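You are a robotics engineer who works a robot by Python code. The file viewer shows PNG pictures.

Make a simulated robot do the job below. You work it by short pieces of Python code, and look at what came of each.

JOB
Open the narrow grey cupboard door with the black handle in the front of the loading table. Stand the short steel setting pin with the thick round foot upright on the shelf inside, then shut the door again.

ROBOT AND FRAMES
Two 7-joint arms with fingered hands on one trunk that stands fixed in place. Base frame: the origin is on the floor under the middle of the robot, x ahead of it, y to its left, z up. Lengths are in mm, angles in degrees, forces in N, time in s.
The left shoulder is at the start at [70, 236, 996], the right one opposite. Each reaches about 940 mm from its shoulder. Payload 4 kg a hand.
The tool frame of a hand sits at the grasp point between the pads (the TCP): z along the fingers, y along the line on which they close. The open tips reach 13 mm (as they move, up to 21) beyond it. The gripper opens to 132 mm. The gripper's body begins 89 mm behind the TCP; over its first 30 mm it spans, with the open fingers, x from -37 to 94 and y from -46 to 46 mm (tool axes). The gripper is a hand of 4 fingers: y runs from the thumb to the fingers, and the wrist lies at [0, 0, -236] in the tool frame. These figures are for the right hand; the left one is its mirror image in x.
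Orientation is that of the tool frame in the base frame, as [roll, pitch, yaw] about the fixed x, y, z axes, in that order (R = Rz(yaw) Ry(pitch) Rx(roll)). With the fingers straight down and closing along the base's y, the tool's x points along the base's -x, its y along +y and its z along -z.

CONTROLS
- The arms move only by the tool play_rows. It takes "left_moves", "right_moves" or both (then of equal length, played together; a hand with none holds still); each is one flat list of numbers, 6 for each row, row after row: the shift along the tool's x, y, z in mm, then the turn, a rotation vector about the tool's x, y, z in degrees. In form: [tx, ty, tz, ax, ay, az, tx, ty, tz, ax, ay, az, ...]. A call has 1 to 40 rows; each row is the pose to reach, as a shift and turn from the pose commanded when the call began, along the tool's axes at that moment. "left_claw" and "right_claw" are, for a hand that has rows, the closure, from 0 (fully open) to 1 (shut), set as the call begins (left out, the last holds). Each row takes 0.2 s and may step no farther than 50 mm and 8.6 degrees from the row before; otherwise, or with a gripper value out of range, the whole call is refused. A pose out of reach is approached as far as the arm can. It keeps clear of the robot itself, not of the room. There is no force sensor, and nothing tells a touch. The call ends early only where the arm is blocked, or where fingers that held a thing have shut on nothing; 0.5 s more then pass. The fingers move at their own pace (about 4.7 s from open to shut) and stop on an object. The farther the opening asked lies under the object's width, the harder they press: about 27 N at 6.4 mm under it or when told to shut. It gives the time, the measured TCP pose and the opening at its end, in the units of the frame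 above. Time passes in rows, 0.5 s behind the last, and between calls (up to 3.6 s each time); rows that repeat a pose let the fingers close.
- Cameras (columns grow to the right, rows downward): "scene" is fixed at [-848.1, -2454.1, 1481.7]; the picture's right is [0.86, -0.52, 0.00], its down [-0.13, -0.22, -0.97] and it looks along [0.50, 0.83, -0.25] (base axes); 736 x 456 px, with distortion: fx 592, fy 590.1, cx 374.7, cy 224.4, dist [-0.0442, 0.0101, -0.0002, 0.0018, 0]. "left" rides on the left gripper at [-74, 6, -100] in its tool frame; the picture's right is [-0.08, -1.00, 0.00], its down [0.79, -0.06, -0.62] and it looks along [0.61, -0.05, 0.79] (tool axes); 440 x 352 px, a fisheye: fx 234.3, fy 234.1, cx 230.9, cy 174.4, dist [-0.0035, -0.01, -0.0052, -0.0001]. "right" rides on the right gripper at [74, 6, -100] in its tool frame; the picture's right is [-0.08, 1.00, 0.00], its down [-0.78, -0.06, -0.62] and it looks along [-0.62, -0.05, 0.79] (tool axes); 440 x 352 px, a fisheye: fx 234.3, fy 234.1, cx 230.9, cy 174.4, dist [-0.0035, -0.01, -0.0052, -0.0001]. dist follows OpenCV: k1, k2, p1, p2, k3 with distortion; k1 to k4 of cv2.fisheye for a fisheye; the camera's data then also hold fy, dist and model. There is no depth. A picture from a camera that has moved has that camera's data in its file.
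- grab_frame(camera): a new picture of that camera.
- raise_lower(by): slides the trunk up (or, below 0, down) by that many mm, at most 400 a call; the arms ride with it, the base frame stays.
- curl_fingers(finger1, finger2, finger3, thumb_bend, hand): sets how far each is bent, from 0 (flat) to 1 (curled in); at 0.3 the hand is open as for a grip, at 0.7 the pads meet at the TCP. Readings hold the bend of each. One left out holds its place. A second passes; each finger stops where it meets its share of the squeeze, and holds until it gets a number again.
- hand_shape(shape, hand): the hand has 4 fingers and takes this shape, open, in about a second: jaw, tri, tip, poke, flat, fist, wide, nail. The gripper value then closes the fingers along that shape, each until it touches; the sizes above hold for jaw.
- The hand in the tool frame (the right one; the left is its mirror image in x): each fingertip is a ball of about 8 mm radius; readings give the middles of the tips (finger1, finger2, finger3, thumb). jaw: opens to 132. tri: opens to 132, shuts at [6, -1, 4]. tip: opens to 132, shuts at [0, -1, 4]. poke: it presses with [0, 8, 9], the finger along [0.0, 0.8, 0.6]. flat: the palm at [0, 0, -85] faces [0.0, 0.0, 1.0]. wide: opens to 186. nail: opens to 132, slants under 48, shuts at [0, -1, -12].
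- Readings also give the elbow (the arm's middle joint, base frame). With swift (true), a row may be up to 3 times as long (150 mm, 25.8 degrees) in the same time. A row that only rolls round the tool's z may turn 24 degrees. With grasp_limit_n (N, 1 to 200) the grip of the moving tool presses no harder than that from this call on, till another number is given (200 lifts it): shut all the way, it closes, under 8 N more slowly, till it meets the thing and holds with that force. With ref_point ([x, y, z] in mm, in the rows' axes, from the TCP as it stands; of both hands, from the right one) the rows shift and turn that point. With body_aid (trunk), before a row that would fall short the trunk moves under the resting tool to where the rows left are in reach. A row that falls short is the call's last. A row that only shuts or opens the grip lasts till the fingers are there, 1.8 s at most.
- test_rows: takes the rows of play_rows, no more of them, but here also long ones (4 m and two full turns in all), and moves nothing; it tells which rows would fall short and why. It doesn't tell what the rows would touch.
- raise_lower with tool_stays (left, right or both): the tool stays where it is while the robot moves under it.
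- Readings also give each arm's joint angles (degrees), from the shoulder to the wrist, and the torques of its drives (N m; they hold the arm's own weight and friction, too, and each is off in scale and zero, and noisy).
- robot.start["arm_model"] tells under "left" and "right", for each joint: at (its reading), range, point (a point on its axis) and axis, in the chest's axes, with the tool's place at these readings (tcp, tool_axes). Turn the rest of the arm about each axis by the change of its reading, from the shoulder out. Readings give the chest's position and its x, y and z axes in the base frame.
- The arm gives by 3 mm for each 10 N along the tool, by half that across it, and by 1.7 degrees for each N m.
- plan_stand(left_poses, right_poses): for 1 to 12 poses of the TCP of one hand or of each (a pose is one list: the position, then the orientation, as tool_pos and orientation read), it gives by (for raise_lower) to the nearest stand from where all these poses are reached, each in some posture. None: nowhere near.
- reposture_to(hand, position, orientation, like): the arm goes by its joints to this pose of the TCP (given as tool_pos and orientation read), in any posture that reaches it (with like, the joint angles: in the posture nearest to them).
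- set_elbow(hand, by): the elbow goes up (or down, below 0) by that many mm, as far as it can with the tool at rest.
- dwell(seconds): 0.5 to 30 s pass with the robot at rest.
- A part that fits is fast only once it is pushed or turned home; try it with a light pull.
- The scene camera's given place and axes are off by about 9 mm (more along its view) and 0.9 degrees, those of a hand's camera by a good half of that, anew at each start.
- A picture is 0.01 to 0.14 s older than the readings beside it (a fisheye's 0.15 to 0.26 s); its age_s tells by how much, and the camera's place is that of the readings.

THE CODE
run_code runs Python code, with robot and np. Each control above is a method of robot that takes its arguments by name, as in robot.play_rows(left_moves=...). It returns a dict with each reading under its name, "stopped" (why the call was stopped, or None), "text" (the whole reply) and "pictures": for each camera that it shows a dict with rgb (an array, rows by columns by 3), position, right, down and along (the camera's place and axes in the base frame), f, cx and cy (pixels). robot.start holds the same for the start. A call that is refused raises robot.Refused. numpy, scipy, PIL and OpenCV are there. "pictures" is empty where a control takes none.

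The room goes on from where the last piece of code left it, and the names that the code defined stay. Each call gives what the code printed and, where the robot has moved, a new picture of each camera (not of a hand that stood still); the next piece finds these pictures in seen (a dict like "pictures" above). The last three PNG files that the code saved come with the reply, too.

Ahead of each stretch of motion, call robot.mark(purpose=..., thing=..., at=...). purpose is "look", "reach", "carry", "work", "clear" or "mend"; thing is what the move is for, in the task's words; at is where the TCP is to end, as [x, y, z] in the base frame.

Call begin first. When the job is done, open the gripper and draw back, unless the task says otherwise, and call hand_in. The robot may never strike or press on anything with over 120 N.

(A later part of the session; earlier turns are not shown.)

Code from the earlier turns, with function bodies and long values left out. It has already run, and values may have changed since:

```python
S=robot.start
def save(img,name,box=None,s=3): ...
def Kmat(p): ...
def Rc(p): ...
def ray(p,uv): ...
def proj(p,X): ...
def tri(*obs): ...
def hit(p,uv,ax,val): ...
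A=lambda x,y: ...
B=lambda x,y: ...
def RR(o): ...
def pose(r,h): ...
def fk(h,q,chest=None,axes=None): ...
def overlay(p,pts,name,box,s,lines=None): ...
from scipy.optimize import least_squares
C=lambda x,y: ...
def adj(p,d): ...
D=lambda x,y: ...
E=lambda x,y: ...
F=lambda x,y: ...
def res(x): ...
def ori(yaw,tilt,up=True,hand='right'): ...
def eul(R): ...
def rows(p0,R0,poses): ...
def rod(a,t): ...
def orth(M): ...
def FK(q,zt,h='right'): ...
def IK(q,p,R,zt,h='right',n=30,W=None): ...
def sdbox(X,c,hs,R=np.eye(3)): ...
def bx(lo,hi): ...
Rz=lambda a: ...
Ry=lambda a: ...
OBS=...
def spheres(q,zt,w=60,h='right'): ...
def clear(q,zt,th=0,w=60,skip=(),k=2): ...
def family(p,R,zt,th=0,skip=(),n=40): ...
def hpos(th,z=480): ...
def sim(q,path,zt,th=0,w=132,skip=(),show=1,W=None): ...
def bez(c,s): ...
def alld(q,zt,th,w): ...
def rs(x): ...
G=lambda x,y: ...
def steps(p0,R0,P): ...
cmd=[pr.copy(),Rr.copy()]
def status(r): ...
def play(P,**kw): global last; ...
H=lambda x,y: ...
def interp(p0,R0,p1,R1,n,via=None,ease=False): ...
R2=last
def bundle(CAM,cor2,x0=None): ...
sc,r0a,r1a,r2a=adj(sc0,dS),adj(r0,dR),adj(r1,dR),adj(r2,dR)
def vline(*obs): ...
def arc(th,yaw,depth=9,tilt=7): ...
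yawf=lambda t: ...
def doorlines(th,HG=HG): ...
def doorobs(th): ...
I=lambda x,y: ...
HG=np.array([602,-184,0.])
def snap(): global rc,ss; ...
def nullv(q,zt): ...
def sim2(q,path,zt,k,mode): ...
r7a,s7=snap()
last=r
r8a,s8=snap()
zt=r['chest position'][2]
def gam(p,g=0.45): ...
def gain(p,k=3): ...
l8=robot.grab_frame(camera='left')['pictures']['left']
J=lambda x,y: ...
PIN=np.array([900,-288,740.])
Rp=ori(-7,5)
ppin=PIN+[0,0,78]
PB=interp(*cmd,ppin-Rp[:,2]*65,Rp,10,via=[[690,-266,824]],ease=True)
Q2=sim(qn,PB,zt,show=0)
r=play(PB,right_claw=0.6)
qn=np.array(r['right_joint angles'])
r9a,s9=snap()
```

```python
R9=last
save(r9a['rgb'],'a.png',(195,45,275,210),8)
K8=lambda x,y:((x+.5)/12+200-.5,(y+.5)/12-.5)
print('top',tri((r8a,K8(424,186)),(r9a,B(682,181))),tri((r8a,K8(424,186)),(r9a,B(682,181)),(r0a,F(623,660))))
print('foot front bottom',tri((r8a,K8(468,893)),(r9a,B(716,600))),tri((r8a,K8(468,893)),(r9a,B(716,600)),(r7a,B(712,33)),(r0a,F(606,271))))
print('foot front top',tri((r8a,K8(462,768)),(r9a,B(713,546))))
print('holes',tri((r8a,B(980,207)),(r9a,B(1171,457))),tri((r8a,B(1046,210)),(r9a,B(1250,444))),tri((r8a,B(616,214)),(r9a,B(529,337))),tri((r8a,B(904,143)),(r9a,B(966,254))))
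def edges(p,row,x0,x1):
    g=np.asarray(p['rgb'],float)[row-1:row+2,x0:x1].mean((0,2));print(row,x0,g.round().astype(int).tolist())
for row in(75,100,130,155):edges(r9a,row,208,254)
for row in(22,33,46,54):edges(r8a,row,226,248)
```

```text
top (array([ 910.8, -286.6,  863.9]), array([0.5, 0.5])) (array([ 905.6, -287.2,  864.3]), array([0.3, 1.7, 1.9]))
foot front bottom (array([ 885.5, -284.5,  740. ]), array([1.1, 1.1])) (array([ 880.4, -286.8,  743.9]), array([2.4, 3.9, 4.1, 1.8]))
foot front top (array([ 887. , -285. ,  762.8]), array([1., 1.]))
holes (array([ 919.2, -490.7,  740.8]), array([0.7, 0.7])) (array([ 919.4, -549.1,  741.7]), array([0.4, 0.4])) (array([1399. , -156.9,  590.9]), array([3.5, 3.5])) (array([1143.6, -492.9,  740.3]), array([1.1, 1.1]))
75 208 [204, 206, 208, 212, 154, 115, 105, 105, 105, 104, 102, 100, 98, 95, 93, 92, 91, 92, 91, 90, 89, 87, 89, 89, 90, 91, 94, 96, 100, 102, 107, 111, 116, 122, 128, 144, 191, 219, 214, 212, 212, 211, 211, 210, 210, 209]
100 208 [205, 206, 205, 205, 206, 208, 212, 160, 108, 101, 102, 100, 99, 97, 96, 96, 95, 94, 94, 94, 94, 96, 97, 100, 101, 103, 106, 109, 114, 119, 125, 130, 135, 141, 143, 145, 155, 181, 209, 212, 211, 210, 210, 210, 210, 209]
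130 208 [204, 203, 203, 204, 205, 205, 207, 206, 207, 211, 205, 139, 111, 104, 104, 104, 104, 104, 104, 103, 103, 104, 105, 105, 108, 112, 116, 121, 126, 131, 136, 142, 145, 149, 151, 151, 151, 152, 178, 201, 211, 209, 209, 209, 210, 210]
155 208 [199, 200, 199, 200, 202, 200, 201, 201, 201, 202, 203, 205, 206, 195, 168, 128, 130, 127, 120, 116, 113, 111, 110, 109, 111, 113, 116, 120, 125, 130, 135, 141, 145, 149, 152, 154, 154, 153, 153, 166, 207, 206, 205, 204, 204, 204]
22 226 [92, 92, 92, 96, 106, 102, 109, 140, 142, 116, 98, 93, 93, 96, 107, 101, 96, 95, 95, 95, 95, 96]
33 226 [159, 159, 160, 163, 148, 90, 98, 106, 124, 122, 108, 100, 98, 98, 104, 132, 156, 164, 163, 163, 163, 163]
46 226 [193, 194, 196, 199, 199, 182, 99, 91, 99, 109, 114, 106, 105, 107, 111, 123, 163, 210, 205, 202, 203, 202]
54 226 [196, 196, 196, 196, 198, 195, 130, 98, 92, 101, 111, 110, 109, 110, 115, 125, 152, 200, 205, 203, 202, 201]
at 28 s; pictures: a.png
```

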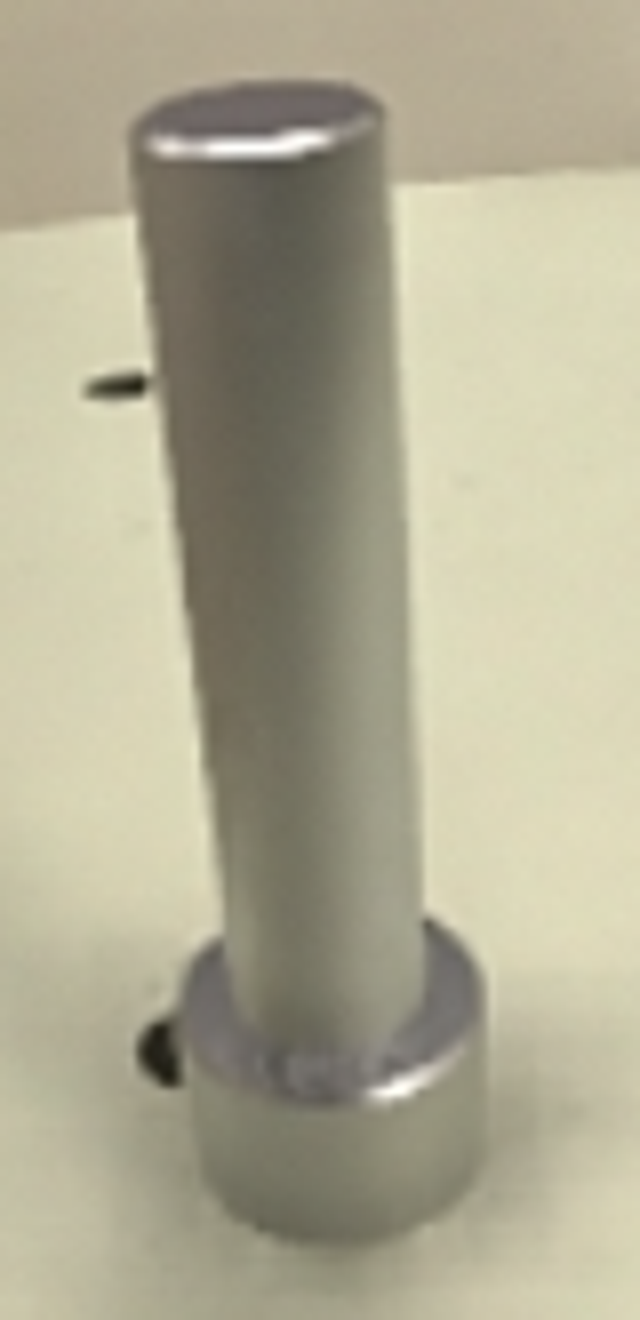

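```python
def sph(p,X,r):
    d=X-p['position'];d/=np.linalg.norm(d);a=np.cross(d,[0.3,0.1,1]);a/=np.linalg.norm(a);b=np.cross(d,a);T=np.linspace(0,2*np.pi,25)
    Pp=[X+r*(a*np.cos(t)+b*np.sin(t)) for t in T];return list(zip(Pp,Pp[1:]))
def circ(X,r,R=np.eye(3)):
    Pp=[np.array(X)+R@np.array([r*np.cos(t),r*np.sin(t),0]) for t in np.linspace(0,2*np.pi,25)];return list(zip(Pp,Pp[1:]))
def tiplines(p,Rd):
    t,R=pose(Rd,'right');return sum([sph(p,t+R@np.array(f),8 if i<3 else 9) for i,f in enumerate(Rd['right_fingertips'])],[])
overlay(r0a,{},'a.png',None,3,tiplines(r0a,S))
K9=lambda x,y:((x+.5)/8+195-.5,(y+.5)/8+45-.5)
sil=[(r9a,(212.0,75)),(r9a,(243.6,75)),(r9a,(215.05,100)),(r9a,(244.9,100)),(r9a,(218.75,130)),(r9a,(246.1,130)),(r9a,(222.0,155)),(r9a,(247.3,155)),(r8a,(231.4,46)),(r8a,(241.9,46)),(r8a,(231.75,54)),(r8a,(242.15,54))]
rim=[(r9a,K9(345,1242),0),(r9a,K9(250,1220),0),(r9a,K9(440,1205),0),(r8a,K8(468,893),0),(r9a,K9(255,83),2),(r8a,K8(424,177),2),(r9a,K9(205,955),1),(r9a,K9(452,932),1),(r9a,K9(330,1102),1)]
def rp(x):
    o=[]
    for p,uv in sil:
        c,d=ray(p,uv);n=np.array([-d[1],d[0]]);n/=np.linalg.norm(n);o.append((abs(n@(x[:2]+([0,x[7]] if p is r8a else 0)-c[:2]))-x[5])/(0.1 if p is r9a else 0.3))
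    for p,uv,k in rim:
        X=hit(p,uv,2,x[2+k]);c,d=ray(p,uv);o.append((np.linalg.norm(X[:2]-x[:2])-(x[5] if k==2 else x[6])+0.5)*abs(d[2])/(0.3 if p is r9a else 1.5))
    return o
so=least_squares(rp,[904,-285,741,763,865,11,18,0]);print(so.x,so.fun);xp=so.x
overlay(r9a,{},'b.png',None,3,tiplines(r9a,R9)+circ([*xp[:2],xp[2]],xp[6])+circ([*xp[:2],xp[3]],xp[6])+circ([*xp[:2],xp[4]],xp[5]))
for Rd,p in((S,r0a),(R2,r2a),(R9,r9a)):
    t,R=pose(Rd,'right');print(R.T@(p['position']-t),(R.T@p['along']).round(4).tolist())
```

```text
[ 899.4 -284.7  743.6  766.8  868.    10.9   17.7   -0.9] [ 0.2  1.   0.2  0.7  0.5 -1.1 -0.1  0.1 -2.1 -0.3 -0.2 -1.9  0.3  0.  -1.   1.5  0.1  0.5 -0.7  1.   0.3]
[  76.4    1.7 -102.4] [-0.6195, -0.0464, 0.7836]
[  75.6    2.3 -101.7] [-0.6173, -0.0435, 0.7855]
[  76.6    2.6 -103.4] [-0.6178, -0.0461, 0.785]
at 28 s; pictures: a.png, b.png
```

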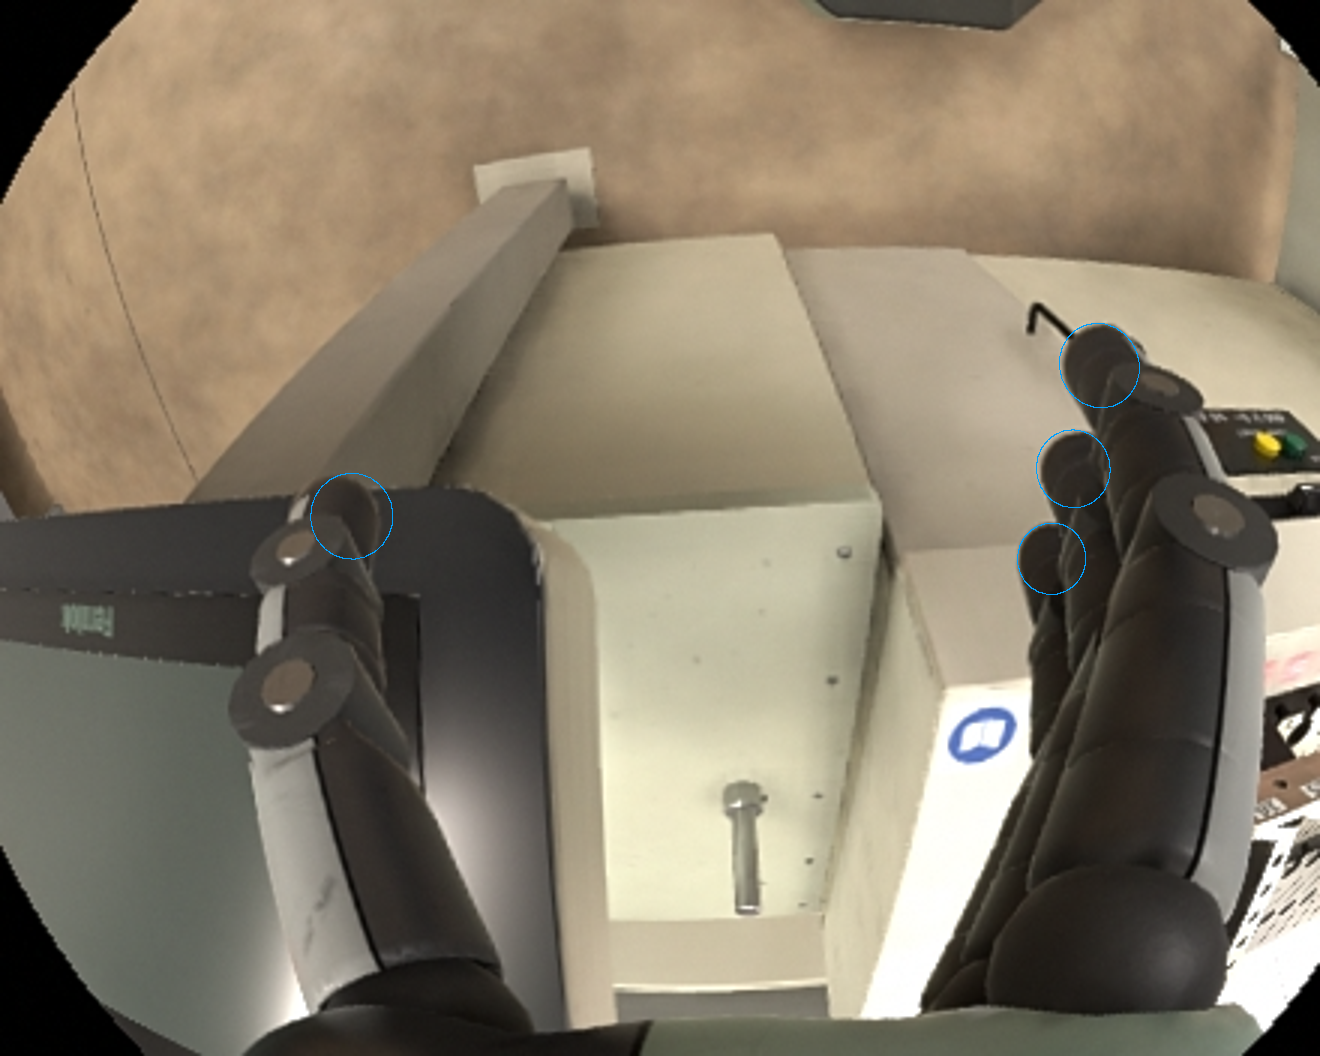

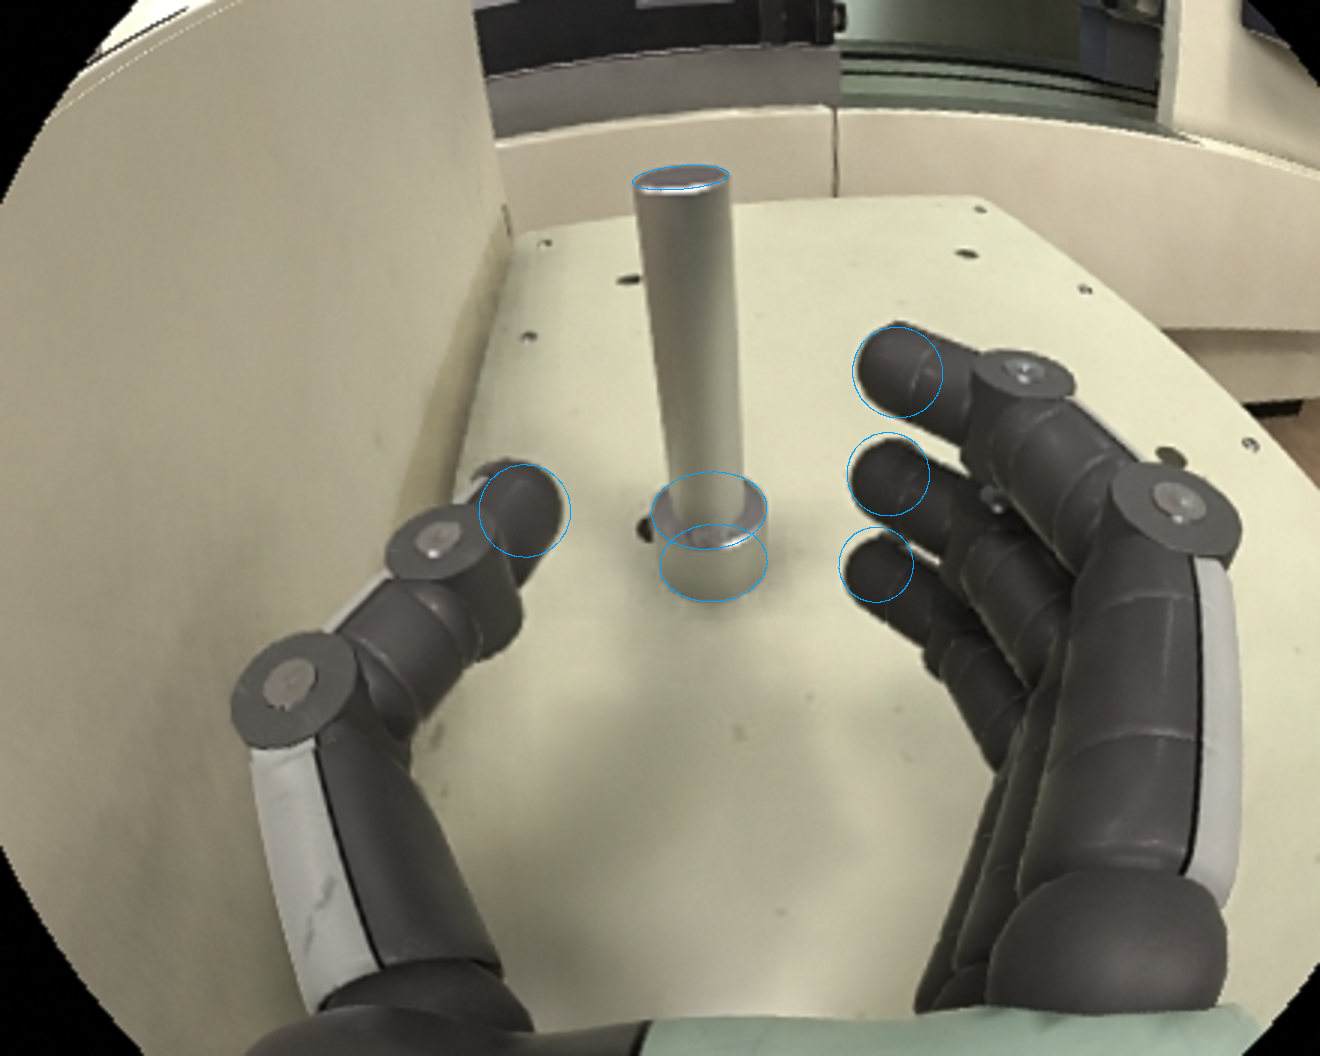

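```python
PIN=np.array([902,-285,742.]);Rp=ori(-6.5,4)
ppin=PIN+[0,0,78]-Rp[:,2]*3+Rp[:,1]*0.5
PC=interp(*cmd,ppin,Rp,5,ease=True)
Q2=sim(qn,PC,zt,show=0);print([clear(q,zt,87,45) for i,q in enumerate(Q2)])
r=play(PC,right_claw=0.72);R10=r
qn=np.array(r['right_joint angles']);print(clear(qn,zt,87,40,k=4))
r10a,s10=snap()
def pinlines(X,R=np.eye(3)): return circ(X,17.8,R)+circ(X+R[:,2]*23,17.8,R)+circ(X+R[:,2]*125,11,R)
overlay(rc,{},'a.png',None,3,tiplines(rc,r)+pinlines(PIN));save(rc['rgb'],'b.png',(180,60,300,280),6)
```

```text
[[(24, 'apron', 'wrist'), (25, 'table', 'wrist')], [(26, 'apron', 'wrist'), (27, 'table', 'wrist')], [(25, 'apron', 'fore'), (25, 'console', 'fore')], [(23, 'apron', 'fore'), (23, 'console', 'fore')], [(22, 'apron', 'fore'), (22, 'console', 'fore')]]
None t 29.1 pos [896.5, -283.7, 820.2] ori [-176.4, -85.9, -9.9] w 36.3 
 q [38.4, 12.3, -24.0, 54.1, 15.5, -8.3, 114.0] el [303.0, -297.5, 877.0] 
 tq [22.07, 2.41, 3.23, 8.83, 0.71, 0.81, 0.01] chest [3.3, 0.3, 1126.2] left [546.3, 120.2, 1187.5] 
 tips [[23.3, 26.3, 5.9], [-0.1, 26.0, 4.7], [-22.6, 25.8, 4.4], [0.6, -26.3, 2.9]] [0.59, 0.59, 0.59, 0.59]
 err [-2.5  1.5 -0. ] [0.3 0.1 0.2]
[(22, 'apron', 'fore'), (23, 'console', 'fore'), (24, 'table', 'fore'), (50, 'cab', 'fing')]
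at 29 s; pictures: scene, right, a.png, b.png
```

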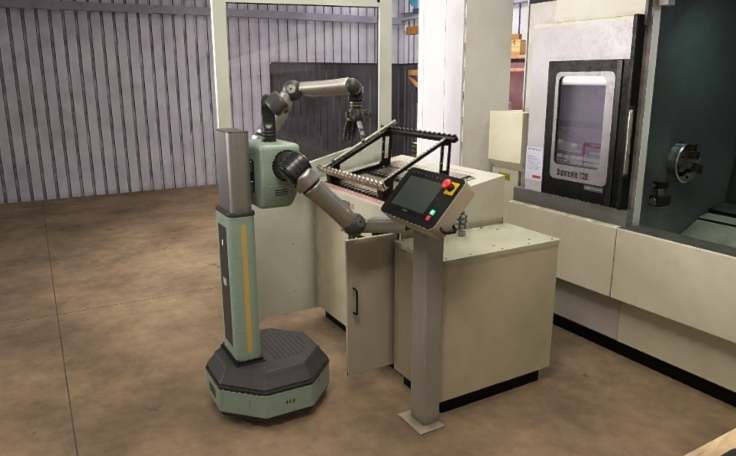

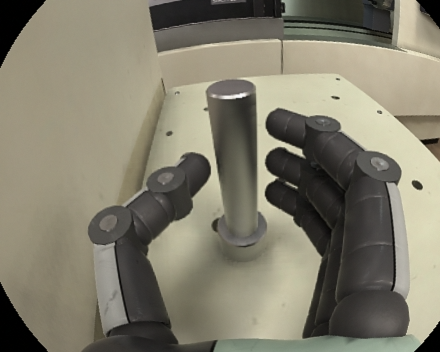

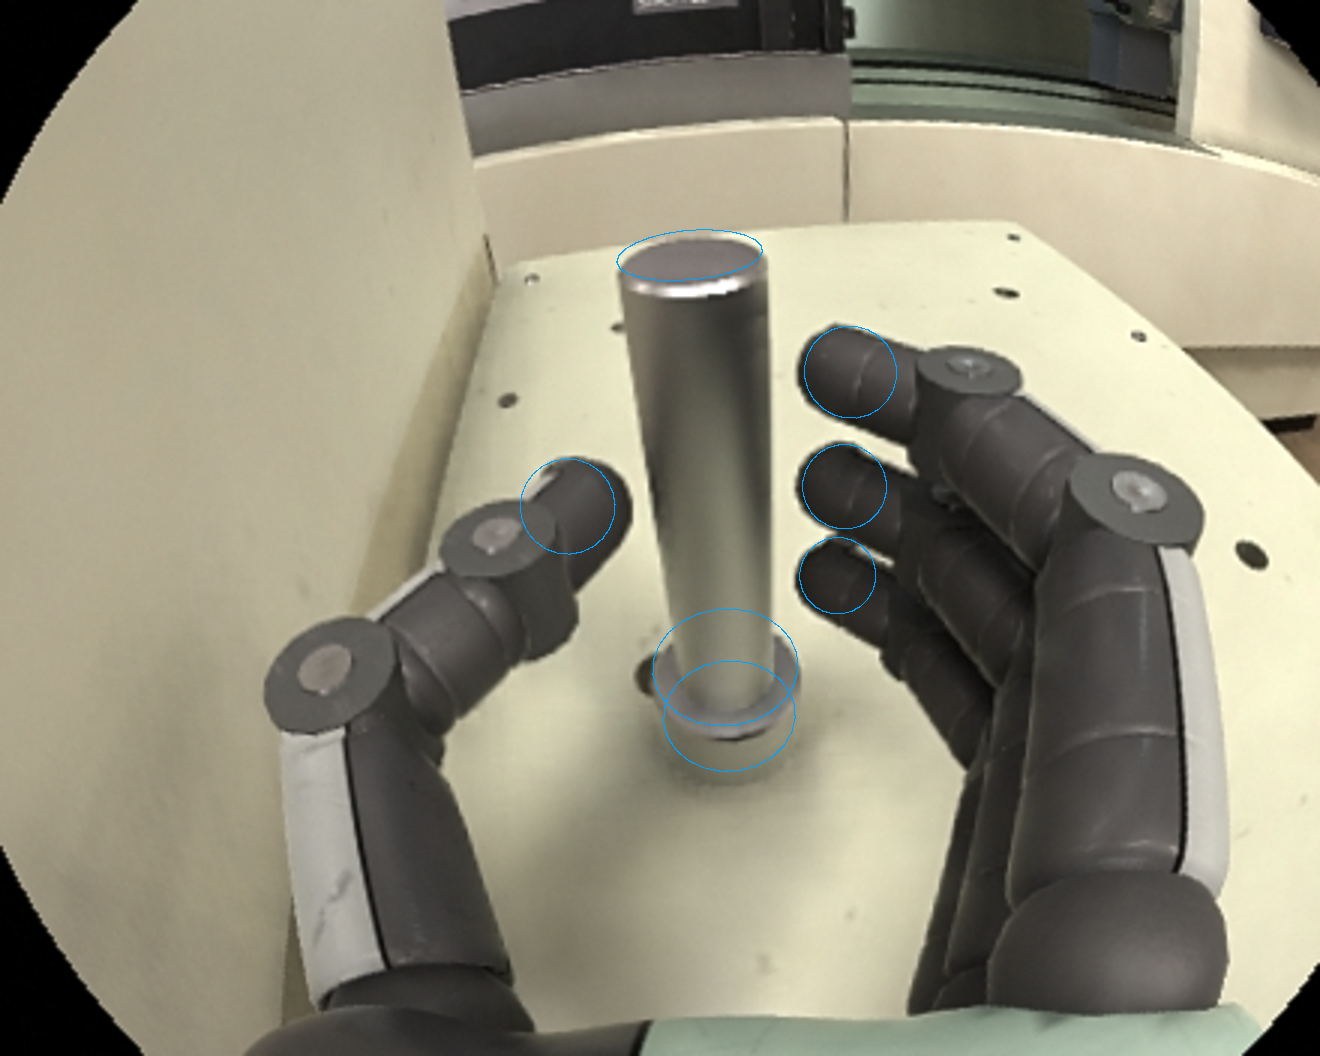

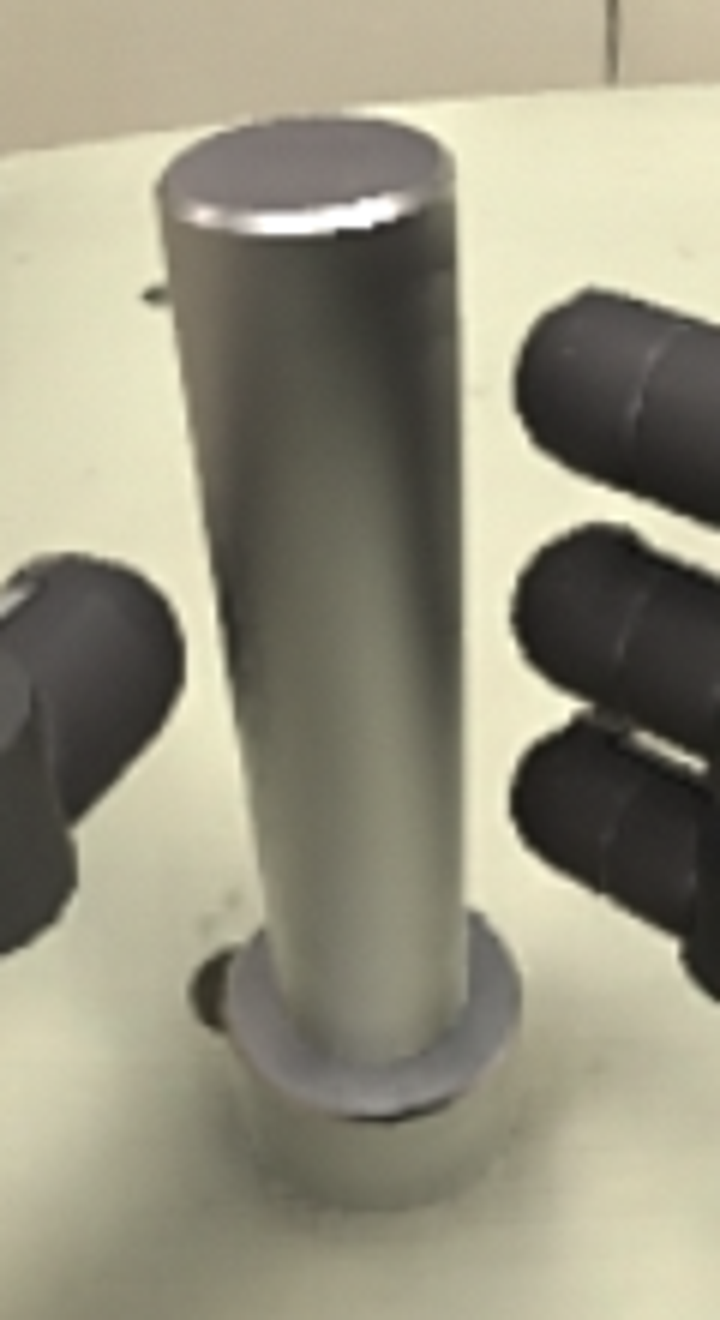

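```python
r=play([(cmd[0].copy(),cmd[1])],right_claw=1.0);R11=r
r11a,s11=snap();save(rc['rgb'],'a.png',None,3);save(ss['rgb'],'b.png',(430,195,490,250),14)
```

```text
None t 31.6 pos [896.7, -283.8, 820.0] ori [-176.8, -85.7, -9.4] w 19.7 
 q [38.4, 12.4, -23.9, 54.2, 15.4, -8.5, 114.0] el [304.5, -298.5, 872.2] 
 tq [22.51, 2.92, 4.17, 8.89, 1.02, 0.89, 0.04] chest [3.4, 0.4, 1126.2] left [546.4, 120.3, 1187.5] 
 tips [[22.4, 15.8, 4.6], [-0.8, 17.2, 4.3], [-24.0, 16.8, 5.0], [-0.1, -16.2, 3.0]] [0.65, 0.65, 0.65, 0.65]
 err [-2.3  1.4 -0.2] [0.3 0.3 0.3]
at 32 s; pictures: scene, right, a.png, b.png
```

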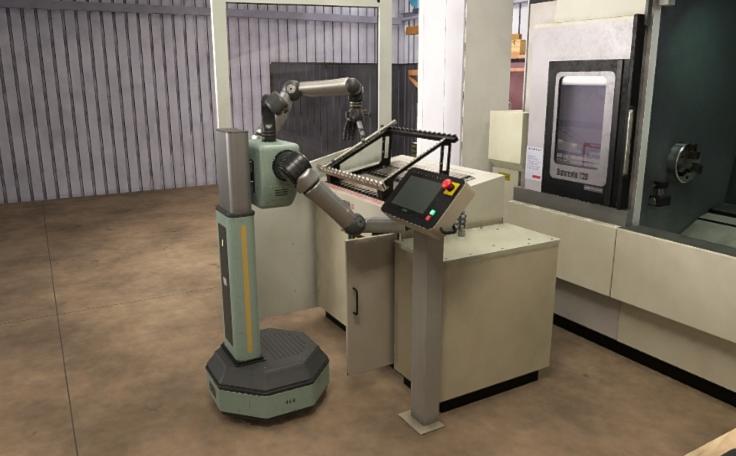

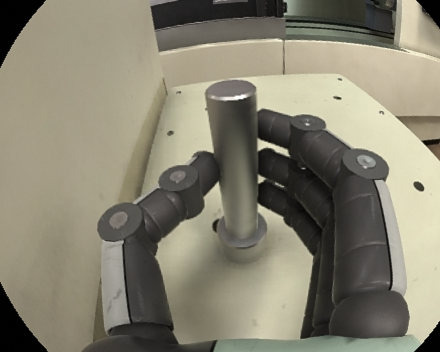

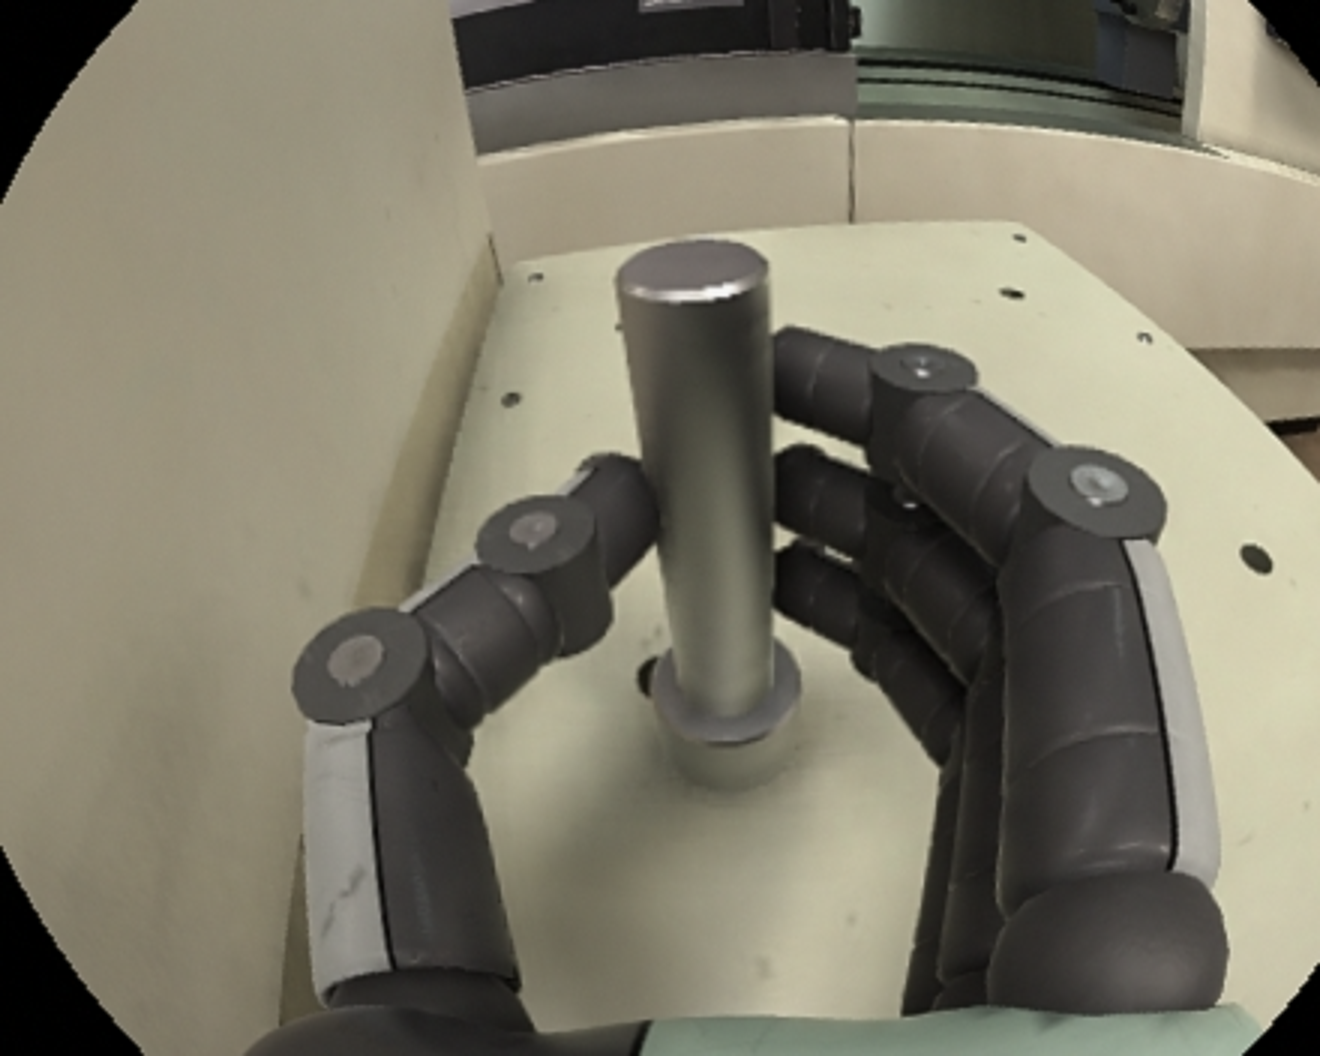

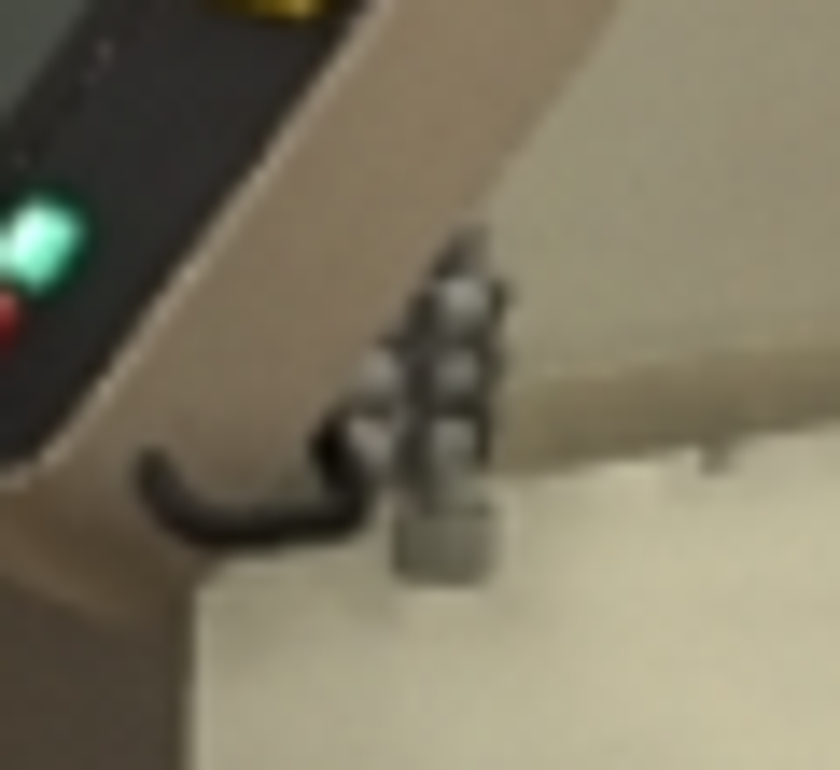

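```python
robot.mark(purpose='carry',thing='short steel setting pin',at=[670,-30,510])
PD=interp(*cmd,np.array([800,-273,850.]),Rp,7,via=[cmd[0]+[0,0,25],[875,-281,850]],ease=True);print(steps(*cmd,PD).T)
Q2=sim(qn,PD,zt,87,w=22)
r=play(PD);qn=np.array(r['right_joint angles'])
r12a,s12=snap();save(rc['rgb'],'a.png',None,3)
```

```text
[[ 6.9  8.9 11.7 17.2 22.9 25.2 20.9]
 [ 0.   0.   0.   0.   0.   0.   0. ]]
0 [ 898. -285.  827.] [ 39.  12. -24.  53.  15.  -8. 114.] 0.1 [ 310. -295.  880.] [(22, 'console', 'fore'), (23, 'apron', 'fore')]
1 [ 894. -284.  835.] [ 38.  13. -24.  56.  15. -10. 114.] 0.0 [ 306. -299.  877.] [(21, 'console', 'fore'), (23, 'apron', 'fore')]
2 [ 885. -283.  842.] [ 36.  14. -24.  60.  16. -13. 113.] 0.0 [ 297. -305.  870.] [(19, 'console', 'fore'), (24, 'apron', 'fore')]
3 [ 869. -281.  847.] [ 33.  15. -24.  66.  16. -16. 113.] 0.0 [ 282. -312.  859.] [(22, 'console', 'fore'), (26, 'apron', 'wrist')]
4 [ 846. -278.  849.] [ 29.  16. -24.  73.  18. -18. 112.] 0.0 [ 262. -321.  847.] [(23, 'apron', 'wrist'), (24, 'table', 'wrist')]
5 [ 821. -275.  850.] [ 25.  18. -24.  80.  19. -21. 111.] 0.0 [ 241. -329.  837.] [(20, 'apron', 'wrist'), (21, 'table', 'wrist')]
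6 [ 800. -273.  850.] [ 22.  19. -24.  85.  21. -22. 110.] 0.0 [ 223. -336.  829.] [(21, 'apron', 'wrist'), (21, 'table', 'wrist')]
None t 34.0 pos [797.6, -271.3, 851.5] ori [-179.1, -85.9, -7.2] w 19.7 
 q [21.8, 20.1, -25.0, 86.9, 21.5, -23.4, 111.0] el [217.9, -345.2, 828.1] 
 tq [21.55, 2.85, 5.98, 10.45, 1.26, 1.9, -0.04] chest [3.6, -0.0, 1126.7] left [546.7, 119.8, 1187.4] 
 tips [[22.4, 15.8, 4.6], [-0.8, 17.2, 4.3], [-24.0, 16.8, 5.0], [-0.1, -16.2, 3.0]] [0.65, 0.65, 0.65, 0.65]
 err [-2.4  1.7  1.5] [0.1 0.1 0.2]
at 34 s; pictures: scene, right, a.png
```

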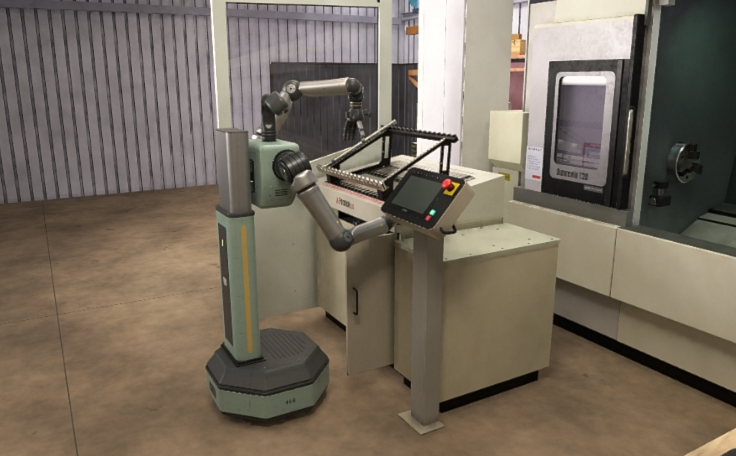

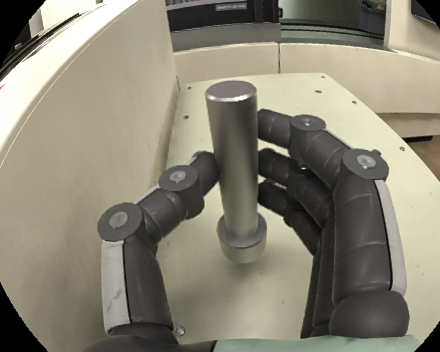

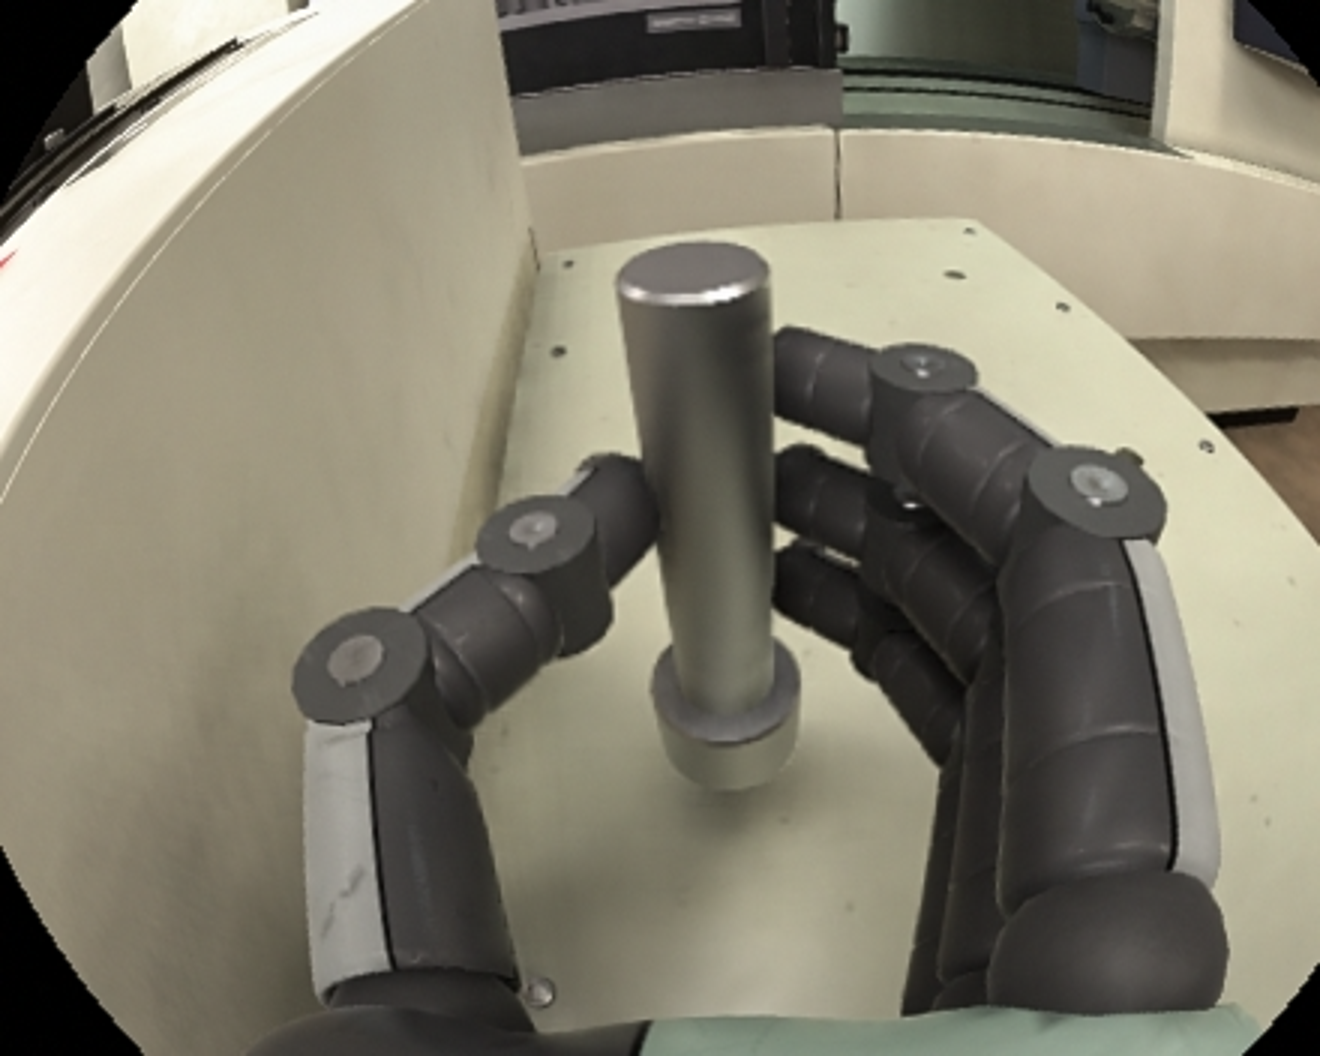

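```python
from scipy.interpolate import CubicSpline,PchipInterpolator
OBS['rack']=bx([578,-100,900],[1150,650,1010])
_sph=spheres;HOLD=True
def spheres(q,zt,w=60,h='right'):
    N,X,r=_sph(q,zt,w,h)
    if HOLD:
        t=FK(q,zt)[1];N=N+['pin']*3;X=np.vstack([X,t+[0,0,-64],t+[0,0,-30],t+[0,0,40]]);r=np.r_[r,22,12,13]
    return N,X,r
def spline(W,n):
    W=np.array(W,float);d=np.r_[0,np.cumsum(np.linalg.norm(np.diff(W[:,:3],axis=0),axis=1)+2*abs(np.diff(W[:,3])))];f=PchipInterpolator(d/d[-1],W)
    v=np.minimum(1,np.minimum(np.arange(1,n+1),np.arange(n,0,-1))/3.2);s=np.cumsum(v)/v.sum()
    return [(x[:3],ori(x[3],x[4])) for x in f(s)]
PE=spline([[800,-273,850,-6.5,4],[660,-264,858,-3,4],[560,-255,875,0,4],[522,-200,888,4,4],[515,-120,885,8,4],[512,-55,820,6,4],[512,-40,700,3,4]],20)
print(steps(*cmd,PE).T)
Q2=sim(qn,PE,zt,86,w=22)
print(robot.test_rows(right_moves=rows(*cmd,PE))['text'])
```

```text
[[10.9 21.7 32.4 34.4 34.3 35.8 37.  31.5 29.  36.5 32.  34.7 30.8 36.5 38.7 30.9 32.8 33.4 23.7 12.3]
 [ 0.2  0.5  0.8  0.9  0.9  0.9  0.9  1.1  1.7  2.1  2.   2.   0.5  0.7  1.   0.8  0.8  0.8  0.6  0.3]]
0 [ 789. -272.  850.] [ 21.  21. -25.  88.  22. -23. 111.] 0.1 [ 215. -344.  828.] [(22, 'apron', 'palm'), (22, 'cab', 'pin')]
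1 [ 767. -271.  851.] [ 17.  22. -25.  93.  22. -25. 111.] 0.0 [ 196. -353.  823.] [(22, 'apron', 'palm'), (22, 'cab', 'pin')]
2 [ 735. -269.  852.] [ 13.  24. -24.  99.  23. -26. 110.] 0.0 [ 169. -366.  818.] [(21, 'apron', 'palm'), (22, 'table', 'palm')]
3 [ 701. -267.  855.] [  7.  27. -24. 106.  25. -27. 110.] 0.0 [ 140. -379.  816.] [(20, 'apron', 'thumb'), (21, 'table', 'thumb')]
4 [ 667. -265.  857.] [  2.  29. -24. 113.  26. -28. 109.] 0.0 [ 112. -392.  817.] [(19, 'apron', 'thumb'), (20, 'table', 'thumb')]
5 [ 631. -262.  861.] [ -3.  31. -23. 119.  28. -28. 108.] 0.0 [  82. -405.  822.] [(18, 'apron', 'thumb'), (19, 'table', 'thumb')]
6 [ 595. -260.  867.] [ -9.  34. -22. 125.  30. -28. 107.] 0.0 [  52. -417.  829.] [(27, 'apron', 'thumb'), (27, 'console', 'palm')]
7 [ 564. -256.  874.] [-14.  36. -22. 131.  32. -27. 106.] 0.0 [  28. -428.  839.] [(25, 'console', 'fing'), (39, 'apron', 'thumb')]
8 [ 541. -240.  881.] [-17.  36. -23. 135.  33. -27. 103.] 0.0 [  12. -428.  842.] [(38, 'table', 'thumb'), (39, 'apron', 'thumb')]
9 [ 524. -209.  888.] [-18.  33. -26. 138.  34. -27.  97.] 0.0 [   4. -412.  833.] [(37, 'door', 'pin'), (41, 'apron', 'pin')]
10 [ 519. -177.  888.] [-17.  29. -30. 138.  35. -27.  93.] 0.0 [   5. -392.  821.] [(29, 'door', 'pin'), (43, 'apron', 'pin')]
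11 [ 516. -142.  886.] [-16.  25. -34. 137.  35. -26.  88.] 0.0 [   8. -367.  809.] [(33, 'door', 'pin'), (36, 'chest', 'fore')]
12 [ 515. -112.  883.] [-15.  20. -37. 136.  37. -25.  82.] 0.0 [  10. -336.  798.] [(11, 'chest', 'fore'), (47, 'apron', 'pin')]
13 [513. -82. 862.] [-15.  15. -41. 131.  39. -21.  79.] 0.0 [   6. -305.  790.] [(-15, 'chest', 'fore'), (47, 'rack', 'fing')]
14 [512. -59. 831.] [-15.  12. -43. 125.  40. -15.  78.] 0.0 [   2. -284.  787.] [(-32, 'chest', 'fore'), (50, 'apron', 'pin')]
15 [512. -51. 801.] [-16.  10. -44. 119.  40. -10.  80.] 0.0 [  -0. -276.  787.] [(-32, 'chest', 'fore'), (52, 'door', 'fing')]
16 [512. -45. 769.] [-16.   9. -44. 113.  41.  -6.  83.] 0.0 [  -0. -269.  786.] [(-17, 'chest', 'fore'), (53, 'apron', 'fing')]
17 [512. -41. 736.] [-15.   8. -44. 107.  41.  -1.  86.] 0.0 [   1. -261.  785.] [(0, 'chest', 'fore'), (55, 'apron', 'fing')]
18 [512. -40. 712.] [-15.   7. -44. 102.  41.   2.  88.] 0.0 [   3. -255.  784.] [(11, 'chest', 'fore'), (61, 'apron', 'pin')]
19 [512. -40. 700.] [-15.   6. -44. 100.  41.   4.  89.] 0.0 [   4. -252.  784.] [(16, 'chest', 'fore'), (61, 'door', 'palm')]
every row is in reach
right fingertips at the last pose, as now bent (base frame): [[517.0, -56.0, 723.0], [515.0, -57.0, 700.0], [514.0, -57.0, 677.0], [511.0, -24.0, 701.0]]
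at 34 s; pictures: scene
```

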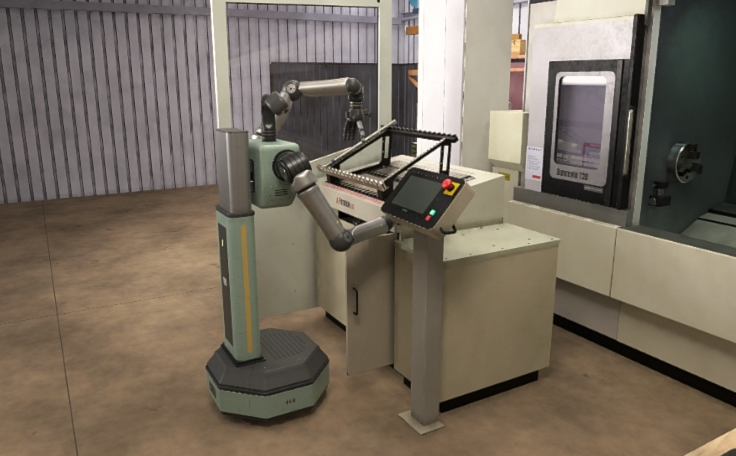

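```python
def clear(q,zt,th=0,w=60,skip=(),k=2):
    N,X,r=spheres(q,zt,w);o=[];OBS['chest']=bx([-90,-130,zt-186],[150,130,zt+94])
    for nm,b in {**OBS,**doorobs(th)}.items():
        d=sdbox(X,*b)-r
        if nm in skip: d=np.where([n in('fing','thumb','pin') for n in N],999,d)
        i=d.argmin();o.append((int(d[i]),nm,N[i]))
    return sorted(o)[:k]
m=min(clear(q,zt,86,22)[0] for q in Q2);print(m);assert m[0]>12
r=play(PE);qn=np.array(r['right_joint angles']);print(clear(qn,zt,86,22,k=4))
r13a,s13=snap();save(gam(rc,0.55)['rgb'],'a.png',None,3)
```

```text
(18, 'apron', 'thumb')
None t 39.2 pos [508.0, -40.7, 698.0] ori [-178.9, -86.1, 2.1] w 19.8 
 q [-15.5, 6.5, -43.7, 100.0, 40.9, 4.5, 89.1] el [-0.8, -252.3, 784.7] 
 tq [5.65, -4.87, -0.81, 11.62, -0.05, 2.04, -0.03] chest [2.0, 0.2, 1124.7] left [547.1, 122.4, 1187.0] 
 tips [[22.4, 15.8, 4.6], [-0.5, 17.4, 4.1], [-22.4, 16.9, 3.9], [-0.1, -16.2, 3.0]] [0.65, 0.65, 0.65, 0.65]
 err [-4.  -0.7 -2. ] [ 0.1 -0.1  0.2]
[(61, 'door', 'palm'), (69, 'apron', 'pin'), (72, 'chest', 'up'), (84, 'table', 'pin')]
at 39 s; pictures: scene, right, a.png
```

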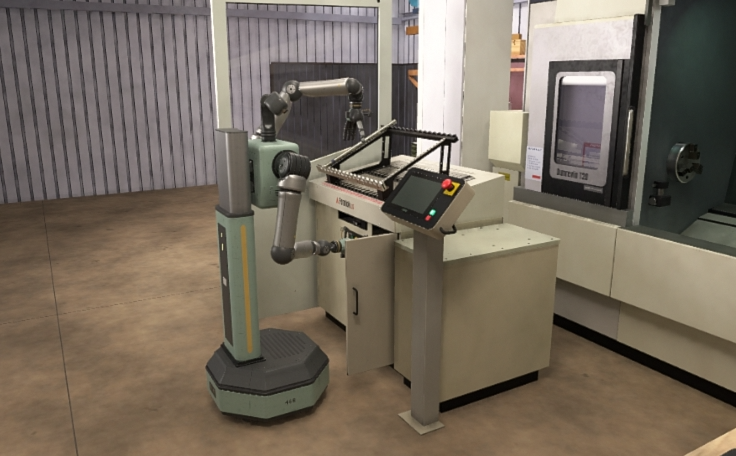

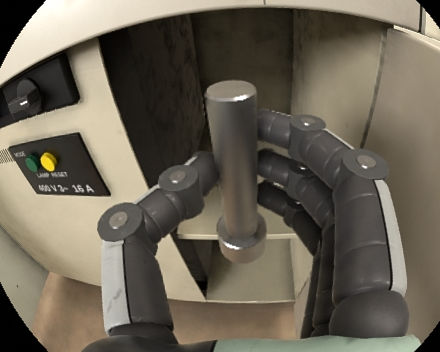

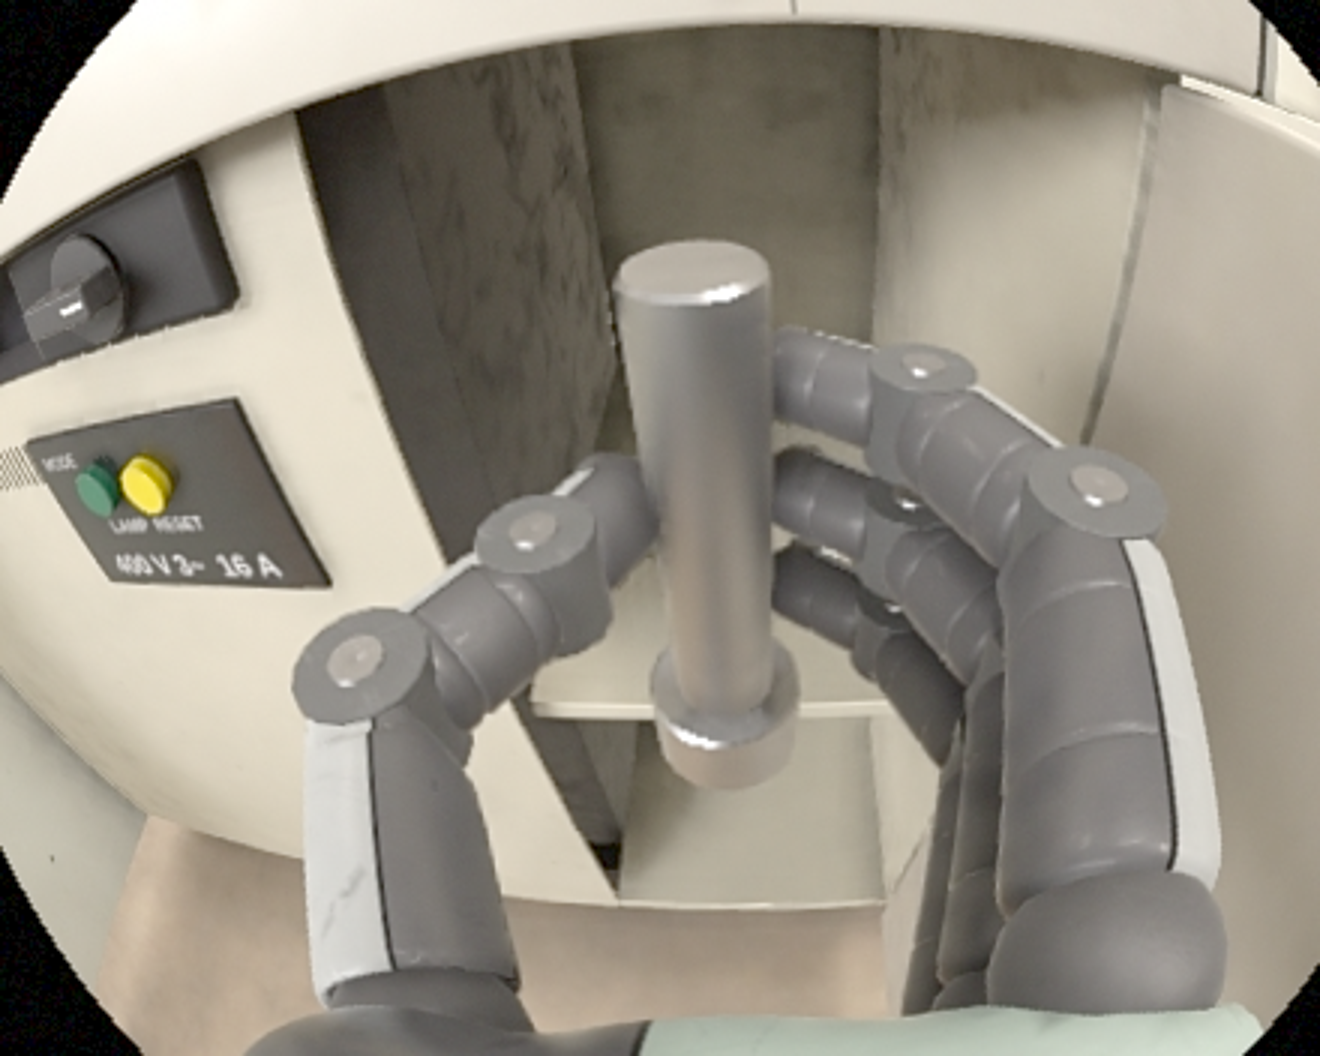

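```python
print([hit(r13a,B(533,702),1,y) for y in(70,80)],hit(r13a,B(622,900),1,78),hit(r13a,B(885,900),2,100))
X=hit(r13a,B(533,702),1,78)
assert X[0]>590 and X[2]<520
r=robot.raise_lower(by=-130);last=r;status(r);cmd[0]=cmd[0]+[0,0,-130]
zt=r['chest position'][2];qn=np.array(r['right_joint angles']);R14=r
r14a,s14=snap();save(gam(rc,0.7)['rgb'],'a.png',None,3)
save(r13a['rgb'],'b.png',(160,200,320,270),8)
```

```text
[array([609.6,  70. , 475. ]), array([626.1,  80. , 449.5])] [605.8  78.  131.5] [ 612.7 -172.   100. ]
None t 41.3 pos [508.0, -40.0, 569.2] ori [-179.1, -85.9, 2.3] w 19.8 
 q [-15.4, 6.5, -43.8, 100.1, 41.0, 4.2, 89.0] el [1.6, -253.6, 655.7] 
 tq [6.24, -5.31, -0.3, 11.0, -0.13, 2.21, 0.08] chest [2.7, -0.9, 996.1] left [546.9, 123.0, 1058.7] 
 tips [[22.4, 15.8, 4.6], [-0.5, 17.4, 4.1], [-22.4, 16.9, 3.9], [-0.1, -16.2, 3.0]] [0.65, 0.65, 0.65, 0.65]
at 41 s; pictures: scene, right, left, a.png, b.png
```

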